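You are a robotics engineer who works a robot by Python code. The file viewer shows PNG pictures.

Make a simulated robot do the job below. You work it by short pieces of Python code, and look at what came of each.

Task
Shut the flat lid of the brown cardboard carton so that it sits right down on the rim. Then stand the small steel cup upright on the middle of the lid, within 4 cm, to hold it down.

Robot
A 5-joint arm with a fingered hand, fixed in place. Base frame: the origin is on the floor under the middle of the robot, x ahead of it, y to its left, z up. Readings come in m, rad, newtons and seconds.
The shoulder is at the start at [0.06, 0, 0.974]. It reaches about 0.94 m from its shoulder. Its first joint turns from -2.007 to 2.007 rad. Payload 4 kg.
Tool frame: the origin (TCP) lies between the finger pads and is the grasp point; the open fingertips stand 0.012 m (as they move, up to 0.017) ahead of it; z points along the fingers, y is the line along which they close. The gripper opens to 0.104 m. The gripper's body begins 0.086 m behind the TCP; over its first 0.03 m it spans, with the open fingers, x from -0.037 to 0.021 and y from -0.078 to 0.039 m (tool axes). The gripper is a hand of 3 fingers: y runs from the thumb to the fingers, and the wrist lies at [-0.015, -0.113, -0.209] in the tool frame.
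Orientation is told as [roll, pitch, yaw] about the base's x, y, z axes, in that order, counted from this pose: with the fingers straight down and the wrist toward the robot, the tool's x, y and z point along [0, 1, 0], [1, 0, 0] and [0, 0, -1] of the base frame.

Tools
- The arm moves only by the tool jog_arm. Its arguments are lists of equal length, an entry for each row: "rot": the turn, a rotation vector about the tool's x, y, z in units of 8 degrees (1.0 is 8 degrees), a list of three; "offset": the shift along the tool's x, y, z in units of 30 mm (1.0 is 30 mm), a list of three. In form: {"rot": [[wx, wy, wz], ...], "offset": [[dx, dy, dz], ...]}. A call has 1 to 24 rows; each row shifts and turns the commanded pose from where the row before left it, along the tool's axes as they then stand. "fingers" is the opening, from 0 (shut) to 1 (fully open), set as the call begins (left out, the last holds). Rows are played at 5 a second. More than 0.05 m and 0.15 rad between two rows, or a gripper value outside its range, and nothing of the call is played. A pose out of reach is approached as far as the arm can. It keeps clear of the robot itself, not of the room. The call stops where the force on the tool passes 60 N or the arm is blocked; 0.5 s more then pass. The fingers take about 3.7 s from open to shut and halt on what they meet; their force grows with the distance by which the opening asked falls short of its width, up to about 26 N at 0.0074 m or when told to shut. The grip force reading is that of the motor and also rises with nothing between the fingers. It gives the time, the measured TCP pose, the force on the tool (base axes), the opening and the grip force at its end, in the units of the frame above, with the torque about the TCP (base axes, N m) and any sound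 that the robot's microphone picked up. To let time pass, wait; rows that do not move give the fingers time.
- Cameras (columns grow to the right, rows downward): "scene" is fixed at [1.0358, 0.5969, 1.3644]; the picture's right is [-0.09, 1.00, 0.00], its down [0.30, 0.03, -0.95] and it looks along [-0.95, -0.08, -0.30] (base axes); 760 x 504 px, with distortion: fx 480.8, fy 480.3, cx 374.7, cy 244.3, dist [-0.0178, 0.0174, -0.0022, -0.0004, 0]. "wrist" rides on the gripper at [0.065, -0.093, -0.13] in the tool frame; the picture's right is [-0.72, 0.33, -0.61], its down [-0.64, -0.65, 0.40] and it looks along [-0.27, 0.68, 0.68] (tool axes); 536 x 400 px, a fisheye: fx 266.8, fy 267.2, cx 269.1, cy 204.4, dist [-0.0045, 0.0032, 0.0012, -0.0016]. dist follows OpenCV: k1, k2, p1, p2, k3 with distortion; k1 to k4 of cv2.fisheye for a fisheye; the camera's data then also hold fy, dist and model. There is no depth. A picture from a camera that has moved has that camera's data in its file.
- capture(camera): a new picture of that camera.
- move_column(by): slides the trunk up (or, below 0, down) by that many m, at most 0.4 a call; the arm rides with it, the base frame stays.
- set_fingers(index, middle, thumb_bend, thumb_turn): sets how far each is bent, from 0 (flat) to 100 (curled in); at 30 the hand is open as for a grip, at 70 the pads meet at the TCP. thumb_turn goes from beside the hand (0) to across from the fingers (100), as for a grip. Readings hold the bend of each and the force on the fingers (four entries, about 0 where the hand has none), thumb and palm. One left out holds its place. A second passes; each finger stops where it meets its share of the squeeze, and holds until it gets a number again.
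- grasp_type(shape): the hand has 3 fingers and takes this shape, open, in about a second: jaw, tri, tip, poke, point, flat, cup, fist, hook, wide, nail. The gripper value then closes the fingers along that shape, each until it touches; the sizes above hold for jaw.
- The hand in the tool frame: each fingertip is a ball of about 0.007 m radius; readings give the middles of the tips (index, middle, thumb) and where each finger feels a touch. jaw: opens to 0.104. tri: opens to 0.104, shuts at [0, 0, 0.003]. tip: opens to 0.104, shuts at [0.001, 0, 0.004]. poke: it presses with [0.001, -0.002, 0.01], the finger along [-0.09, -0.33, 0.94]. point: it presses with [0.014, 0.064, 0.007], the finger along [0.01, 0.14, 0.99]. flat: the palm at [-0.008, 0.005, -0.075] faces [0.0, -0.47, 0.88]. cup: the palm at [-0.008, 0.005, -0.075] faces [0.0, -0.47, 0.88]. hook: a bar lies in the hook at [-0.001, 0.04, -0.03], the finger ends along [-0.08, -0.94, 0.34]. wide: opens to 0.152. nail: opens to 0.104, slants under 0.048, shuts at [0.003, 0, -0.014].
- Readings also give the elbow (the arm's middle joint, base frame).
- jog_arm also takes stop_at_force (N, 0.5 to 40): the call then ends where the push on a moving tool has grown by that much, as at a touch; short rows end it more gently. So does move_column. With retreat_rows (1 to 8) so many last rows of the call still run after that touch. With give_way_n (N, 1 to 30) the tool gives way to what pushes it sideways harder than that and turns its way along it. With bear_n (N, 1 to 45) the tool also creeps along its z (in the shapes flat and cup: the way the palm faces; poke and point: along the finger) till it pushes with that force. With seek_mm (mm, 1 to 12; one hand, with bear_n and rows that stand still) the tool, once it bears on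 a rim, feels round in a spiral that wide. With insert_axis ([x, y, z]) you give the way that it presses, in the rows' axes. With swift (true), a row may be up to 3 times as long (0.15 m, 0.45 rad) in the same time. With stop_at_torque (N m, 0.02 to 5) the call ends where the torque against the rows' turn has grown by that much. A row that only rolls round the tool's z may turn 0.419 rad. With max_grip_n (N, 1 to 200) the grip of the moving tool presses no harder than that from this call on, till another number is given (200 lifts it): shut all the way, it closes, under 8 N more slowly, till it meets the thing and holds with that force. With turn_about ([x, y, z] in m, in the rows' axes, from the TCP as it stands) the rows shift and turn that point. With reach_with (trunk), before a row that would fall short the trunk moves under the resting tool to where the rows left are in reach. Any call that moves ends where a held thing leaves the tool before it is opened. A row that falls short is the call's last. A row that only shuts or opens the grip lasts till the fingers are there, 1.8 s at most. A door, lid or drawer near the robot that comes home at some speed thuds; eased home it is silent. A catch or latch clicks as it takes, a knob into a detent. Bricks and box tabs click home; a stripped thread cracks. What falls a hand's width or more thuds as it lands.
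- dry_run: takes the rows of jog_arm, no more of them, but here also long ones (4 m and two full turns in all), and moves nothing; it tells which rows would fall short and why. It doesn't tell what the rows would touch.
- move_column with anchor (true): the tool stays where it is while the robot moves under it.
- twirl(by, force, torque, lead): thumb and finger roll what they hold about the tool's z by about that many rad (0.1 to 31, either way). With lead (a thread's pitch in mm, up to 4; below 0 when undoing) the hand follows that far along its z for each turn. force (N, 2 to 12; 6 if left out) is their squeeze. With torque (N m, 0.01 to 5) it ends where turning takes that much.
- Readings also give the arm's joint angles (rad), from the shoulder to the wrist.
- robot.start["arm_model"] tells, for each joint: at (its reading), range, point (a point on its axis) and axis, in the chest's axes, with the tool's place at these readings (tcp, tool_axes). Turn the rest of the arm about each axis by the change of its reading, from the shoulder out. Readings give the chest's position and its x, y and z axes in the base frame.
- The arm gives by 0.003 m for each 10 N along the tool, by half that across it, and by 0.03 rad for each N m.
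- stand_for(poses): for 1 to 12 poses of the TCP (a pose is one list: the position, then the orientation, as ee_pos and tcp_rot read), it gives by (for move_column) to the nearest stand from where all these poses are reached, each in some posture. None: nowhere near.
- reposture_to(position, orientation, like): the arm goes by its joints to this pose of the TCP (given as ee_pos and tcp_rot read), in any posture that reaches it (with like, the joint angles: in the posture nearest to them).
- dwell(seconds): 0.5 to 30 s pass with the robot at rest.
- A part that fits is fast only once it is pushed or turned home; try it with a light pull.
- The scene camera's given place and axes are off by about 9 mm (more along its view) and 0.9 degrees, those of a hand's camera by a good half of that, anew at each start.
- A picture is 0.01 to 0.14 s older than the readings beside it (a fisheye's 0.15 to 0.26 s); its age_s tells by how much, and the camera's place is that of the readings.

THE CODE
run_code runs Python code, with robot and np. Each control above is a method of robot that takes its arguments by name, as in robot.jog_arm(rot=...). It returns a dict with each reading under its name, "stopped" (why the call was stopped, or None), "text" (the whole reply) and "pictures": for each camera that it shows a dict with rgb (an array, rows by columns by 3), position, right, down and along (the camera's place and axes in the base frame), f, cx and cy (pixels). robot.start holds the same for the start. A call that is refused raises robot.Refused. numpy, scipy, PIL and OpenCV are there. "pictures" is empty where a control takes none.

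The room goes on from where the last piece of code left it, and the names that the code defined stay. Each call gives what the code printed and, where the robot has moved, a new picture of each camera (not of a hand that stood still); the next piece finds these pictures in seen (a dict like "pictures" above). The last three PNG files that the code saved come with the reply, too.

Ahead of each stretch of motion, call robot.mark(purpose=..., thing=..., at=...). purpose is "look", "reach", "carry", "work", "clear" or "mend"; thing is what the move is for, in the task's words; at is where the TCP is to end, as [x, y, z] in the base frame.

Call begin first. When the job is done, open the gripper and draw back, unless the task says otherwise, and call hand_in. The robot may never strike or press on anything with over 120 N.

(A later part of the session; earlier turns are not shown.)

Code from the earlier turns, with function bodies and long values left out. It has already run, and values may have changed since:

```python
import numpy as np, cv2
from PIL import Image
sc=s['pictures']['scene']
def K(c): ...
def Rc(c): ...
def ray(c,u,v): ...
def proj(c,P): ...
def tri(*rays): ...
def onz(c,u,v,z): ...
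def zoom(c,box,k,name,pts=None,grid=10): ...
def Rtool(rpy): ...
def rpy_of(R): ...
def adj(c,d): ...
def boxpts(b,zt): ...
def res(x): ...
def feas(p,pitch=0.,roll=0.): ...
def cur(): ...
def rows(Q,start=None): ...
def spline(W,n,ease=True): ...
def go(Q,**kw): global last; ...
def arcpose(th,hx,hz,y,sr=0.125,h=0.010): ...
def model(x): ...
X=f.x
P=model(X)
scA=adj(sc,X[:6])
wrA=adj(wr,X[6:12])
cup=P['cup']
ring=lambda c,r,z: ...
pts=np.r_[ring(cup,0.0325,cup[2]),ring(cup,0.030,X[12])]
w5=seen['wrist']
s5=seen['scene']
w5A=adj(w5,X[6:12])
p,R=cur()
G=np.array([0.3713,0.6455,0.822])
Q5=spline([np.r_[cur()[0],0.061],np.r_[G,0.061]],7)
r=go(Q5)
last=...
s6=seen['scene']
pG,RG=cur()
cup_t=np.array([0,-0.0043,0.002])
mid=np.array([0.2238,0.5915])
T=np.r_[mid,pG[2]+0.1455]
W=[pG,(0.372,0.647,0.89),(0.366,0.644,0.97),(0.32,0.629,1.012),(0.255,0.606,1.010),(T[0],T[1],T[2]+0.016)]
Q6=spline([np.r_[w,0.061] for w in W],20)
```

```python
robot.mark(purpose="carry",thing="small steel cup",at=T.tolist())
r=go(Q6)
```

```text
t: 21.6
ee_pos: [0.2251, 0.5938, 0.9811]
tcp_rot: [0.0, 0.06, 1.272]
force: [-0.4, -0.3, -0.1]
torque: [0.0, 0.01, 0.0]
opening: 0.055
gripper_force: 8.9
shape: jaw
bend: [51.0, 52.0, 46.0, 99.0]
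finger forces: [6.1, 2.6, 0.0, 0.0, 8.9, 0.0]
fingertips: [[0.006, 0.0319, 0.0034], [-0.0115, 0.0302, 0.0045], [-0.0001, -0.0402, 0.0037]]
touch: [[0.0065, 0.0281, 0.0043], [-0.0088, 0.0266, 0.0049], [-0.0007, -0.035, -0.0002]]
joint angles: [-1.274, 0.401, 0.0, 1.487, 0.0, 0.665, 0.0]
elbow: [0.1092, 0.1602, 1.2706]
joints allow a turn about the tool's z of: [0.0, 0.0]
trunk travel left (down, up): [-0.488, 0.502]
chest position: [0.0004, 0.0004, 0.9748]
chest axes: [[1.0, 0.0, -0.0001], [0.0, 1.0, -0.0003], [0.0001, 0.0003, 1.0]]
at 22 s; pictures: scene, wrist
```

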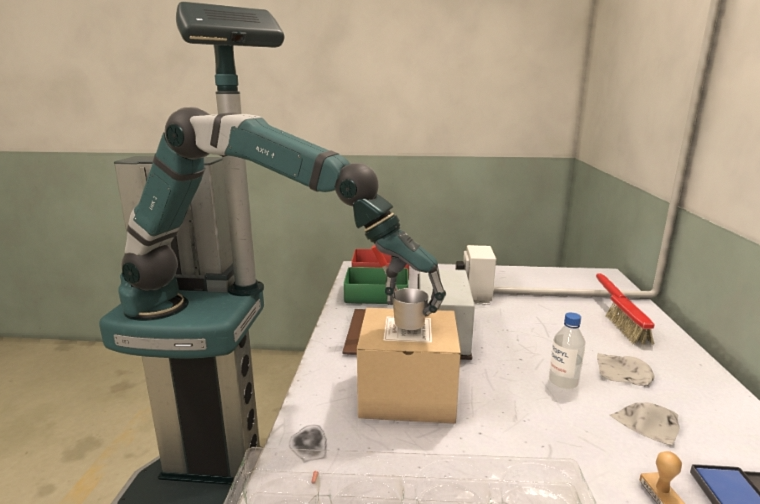

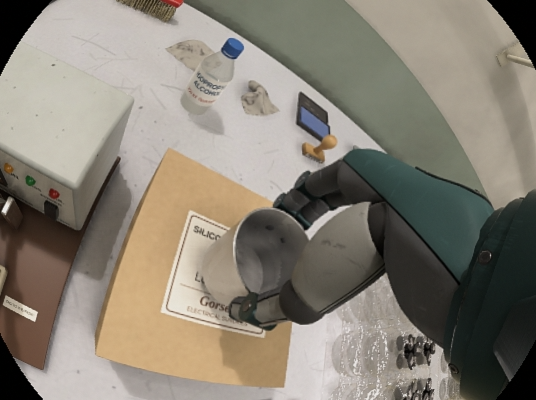

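```python
s7=seen['scene'];w7=seen['wrist'];p,R=cur();c=p+R@cup_t;dzz=p[2]-pG[2]
pt=np.r_[ring(c,0.0325,cup[2]+dzz),ring(c,0.028,X[12]+dzz)]
zoom(s7,(345,265,475,365),9,'a.png',proj(scA,pt));zoom(w7,(150,170,340,350),6,'b.png',proj(adj(w7,X[6:12]),pt));print(c)
```

```text
[0.2238 0.5896 0.9794]
at 22 s; pictures: a.png, b.png
```

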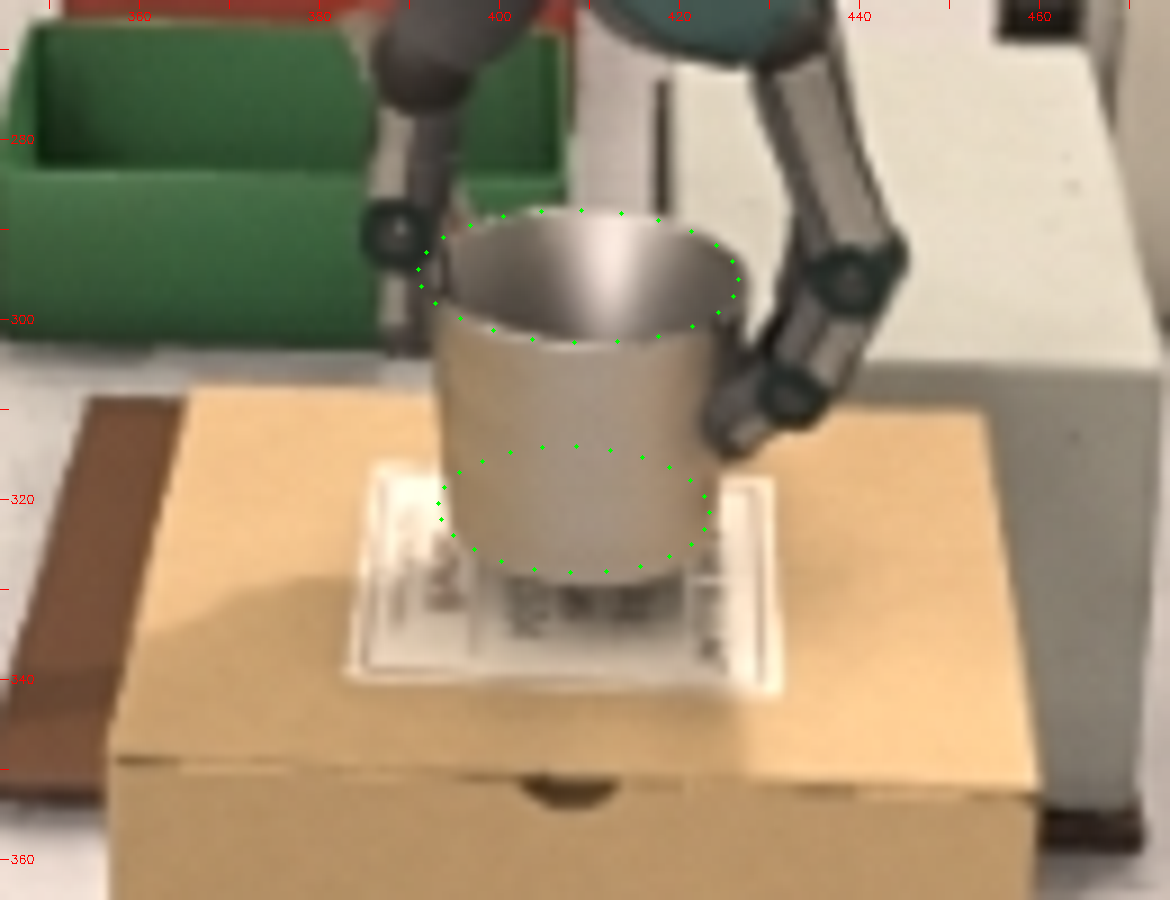

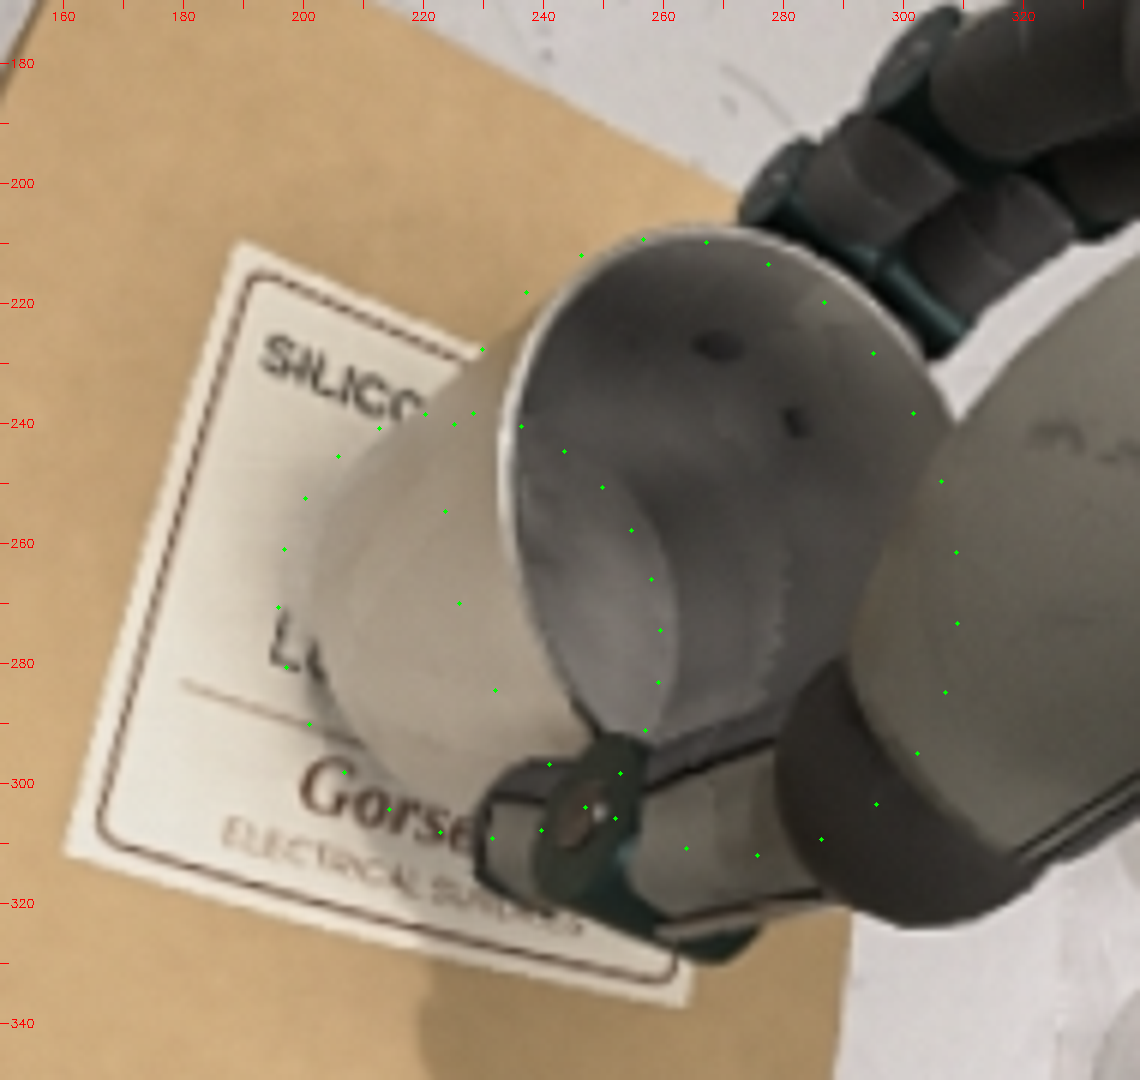

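```python
p=cur()[0]
dz=np.cumsum([0.003]*3+[0.002]+[0.0012]*9)
Q7=[np.r_[p+np.array([-0.002*min(1,d/0.009),0,-d]),0.06] for d in dz]
r=go(Q7,stop_at_force=3)
```

```text
t: 24.0
ee_pos: [0.2234, 0.5948, 0.9682]
tcp_rot: [-0.002, 0.057, 1.283]
force: [-0.7, 0.2, 1.4]
torque: [0.04, 0.01, 0.0]
opening: 0.0547
gripper_force: 9.1
shape: jaw
bend: [52.0, 52.0, 46.0, 99.0]
finger forces: [5.9, 2.9, 0.1, 0.1, 9.0, 0.1]
fingertips: [[0.006, 0.0319, 0.0034], [-0.0115, 0.0302, 0.0045], [-0.0001, -0.0402, 0.0037]]
touch: [[0.0061, 0.0259, 0.004], [-0.0091, 0.0249, 0.0041], [0.0006, -0.0356, -0.0011]]
joint angles: [-1.279, 0.412, 0.0, 1.511, 0.0, 0.63, -0.003]
elbow: [0.1095, 0.1624, 1.269]
joints allow a turn about the tool's z of: [0.0, 0.0]
trunk travel left (down, up): [-0.488, 0.502]
chest position: [0.0004, 0.0002, 0.9748]
chest axes: [[1.0, 0.0, 0.0], [0.0, 1.0, -0.0001], [0.0, 0.0001, 1.0]]
stopped in row 10: the force on the tool changed by as much as was asked; the commanded pose now lies on the row's line, as far along as the tool got
at 24 s; pictures: scene, wrist
```

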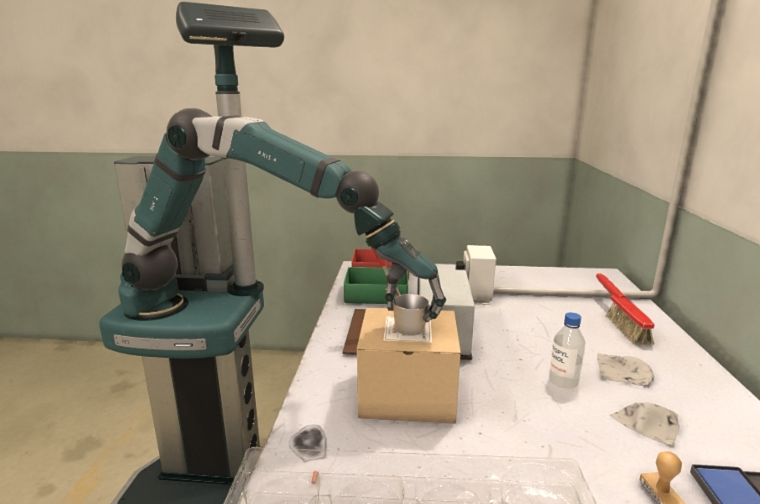

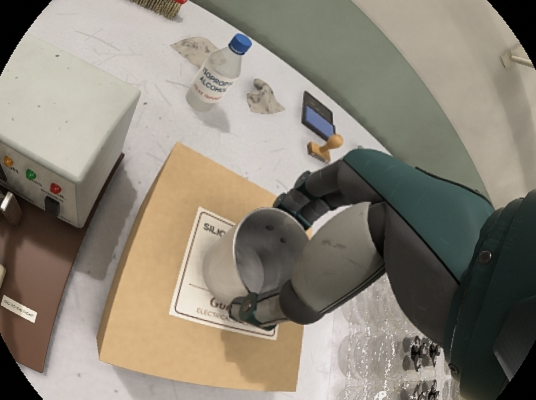

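```python
p=cur()[0];E=np.array([0.215,0.562,1.125])
robot.mark(purpose="clear",thing="small steel cup",at=E.tolist())
last=robot.jog_arm(rot=[[0,0,0]],offset=[[0,0,0]],fingers=0.92);print(last['text'])
if last['opening']>0.082 and max(last['finger forces'])<0.6:
    p=cur()[0]
    Q8=spline([np.r_[w,0.058] for w in (p,p+[0,0,0.035],p+[-0.0005,-0.002,0.07],E)],9)
    r=go(Q8)
```

```text
t: 25.1
ee_pos: [0.2235, 0.594, 0.9664]
tcp_rot: [-0.001, 0.059, 1.282]
force: [0.4, -0.5, -0.3]
mean force: [0.06, 0.17, 0.5]
torque: [0.01, -0.04, 0.02]
opening: 0.0929
gripper_force: 0.1
shape: jaw
bend: [34.0, 33.0, 35.0, 98.0]
finger forces: [0.1, 0.0, 0.0, 0.0, 0.0, 0.0]
fingertips: [[0.0066, 0.0554, 0.0048], [-0.0121, 0.0551, 0.0035], [-0.0001, -0.0557, 0.0016]]
joint angles: [-1.279, 0.41, 0.0, 1.515, 0.0, 0.63, -0.003]
elbow: [0.1068, 0.1635, 1.2714]
joints allow a turn about the tool's z of: [0.0, 0.0]
trunk travel left (down, up): [-0.488, 0.502]
chest position: [0.0004, 0.0003, 0.9748]
chest axes: [[1.0, 0.0, 0.0], [0.0, 1.0, -0.0002], [0.0, 0.0002, 1.0]]
t: 27.4
ee_pos: [0.2149, 0.5637, 1.1257]
tcp_rot: [-0.003, 0.059, 1.28]
force: [0.2, 0.7, 0.1]
torque: [-0.02, -0.02, -0.02]
opening: 0.0928
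gripper_force: 0.1
shape: jaw
bend: [33.0, 33.0, 35.0, 98.0]
finger forces: [0.0, 0.0, 0.1, 0.0, 0.0, 0.0]
fingertips: [[0.0066, 0.0554, 0.0048], [-0.0121, 0.0551, 0.0035], [-0.0001, -0.0557, 0.0016]]
joint angles: [-1.276, 0.279, 0.0, 1.25, 0.0, 1.025, -0.005]
elbow: [0.0977, 0.1243, 1.2888]
joints allow a turn about the tool's z of: [0.0, 0.0]
trunk travel left (down, up): [-0.488, 0.502]
chest position: [0.0004, 0.0004, 0.9748]
chest axes: [[1.0, 0.0, 0.0], [0.0, 1.0, -0.0003], [0.0, 0.0003, 1.0]]
at 27 s; pictures: scene, wrist
```

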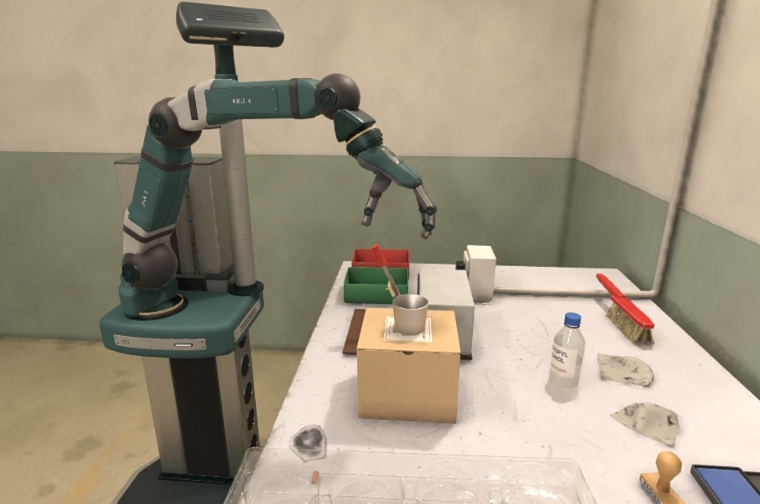

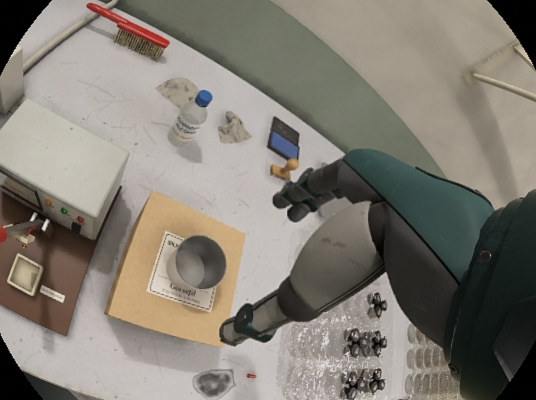

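```python
s9=seen['scene'];w9=seen['wrist'];w9A=adj(w9,X[6:12])
cc,e=tri(ray(w9A,200.5,262.5),ray(scA,410.3,301.7));print(cc,e,'offset',np.linalg.norm(cc[:2]-X[13:15]))
zoom(s9,(340,280,480,430),7,'a.png');zoom(w9,(95,180,260,355),6,'b.png',proj(w9A,np.r_[ring(X[13:15],0.0325,0.978),[P[k]+[0,0,.003] for k in('FTL','FTR','BTL','BTR')]]))
d=np.abs(s9['rgb'].astype(int)-sc['rgb'].astype(int)).max(2);Image.fromarray(np.clip(d*4,0,255).astype(np.uint8)).save('c.png')
```

```text
[0.2249 0.5925 0.9799] [0.0002, 0.0002] offset 0.0023258796397155855
at 27 s; pictures: a.png, b.png, c.png
```

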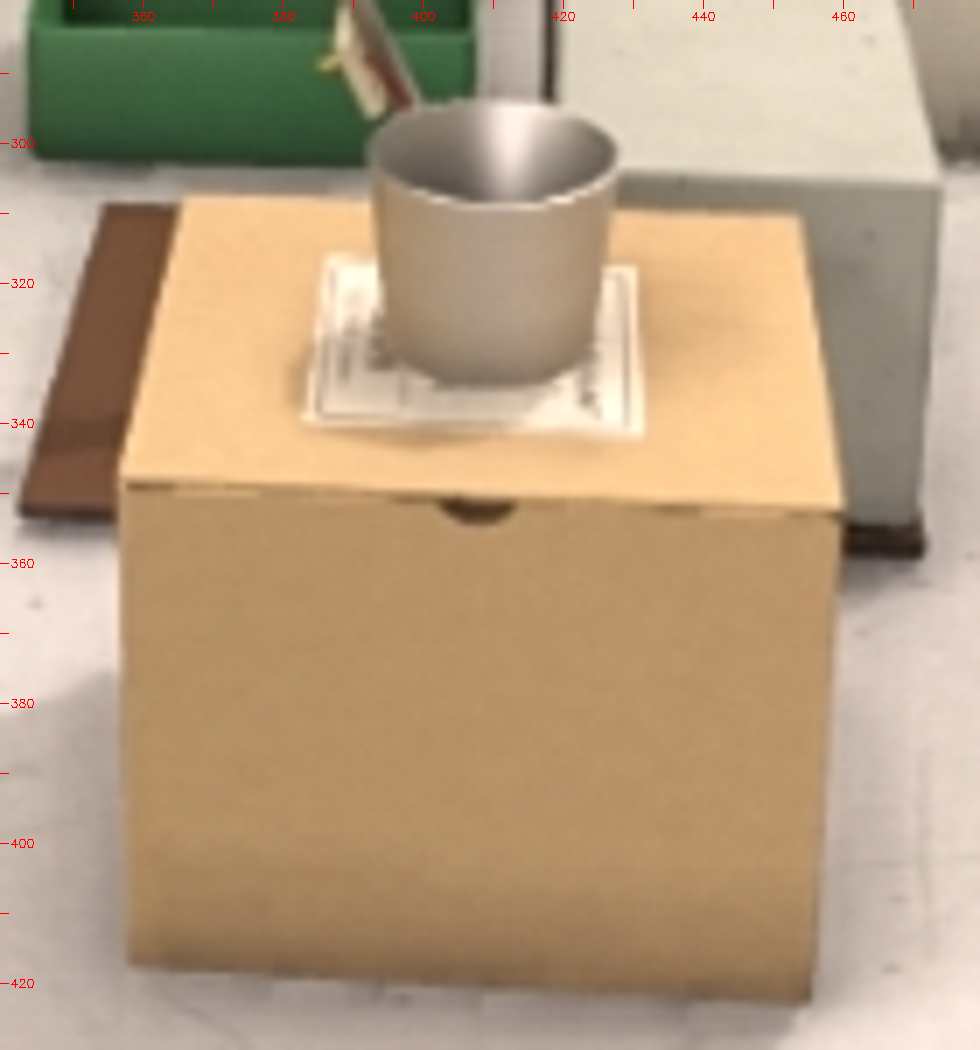

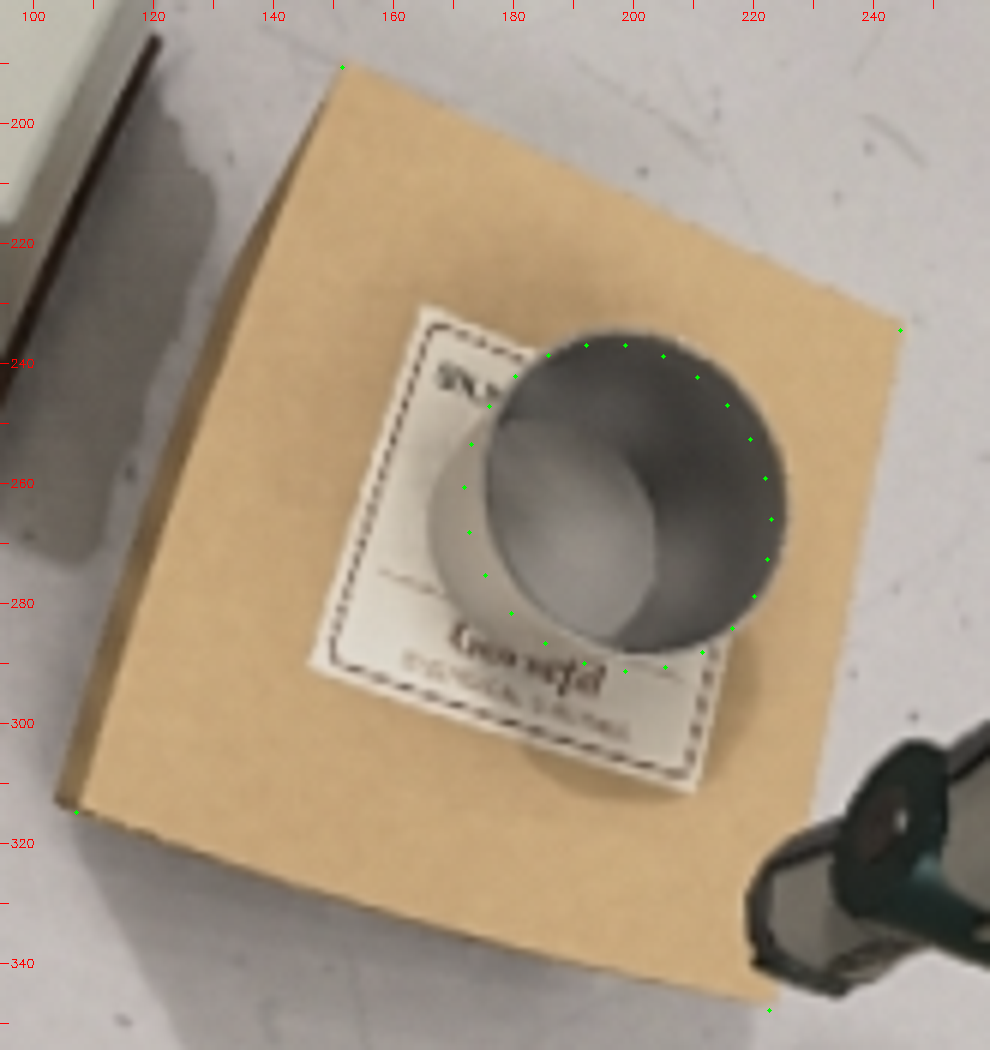

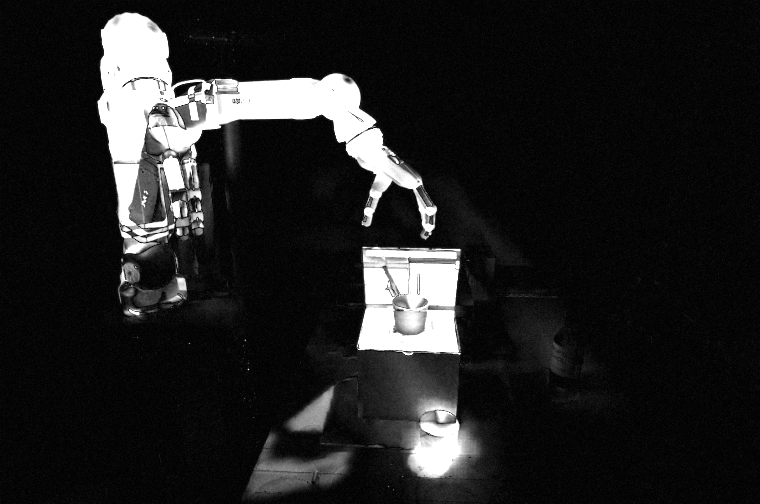

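Request:
hand_in()

```text
Handed in.
```

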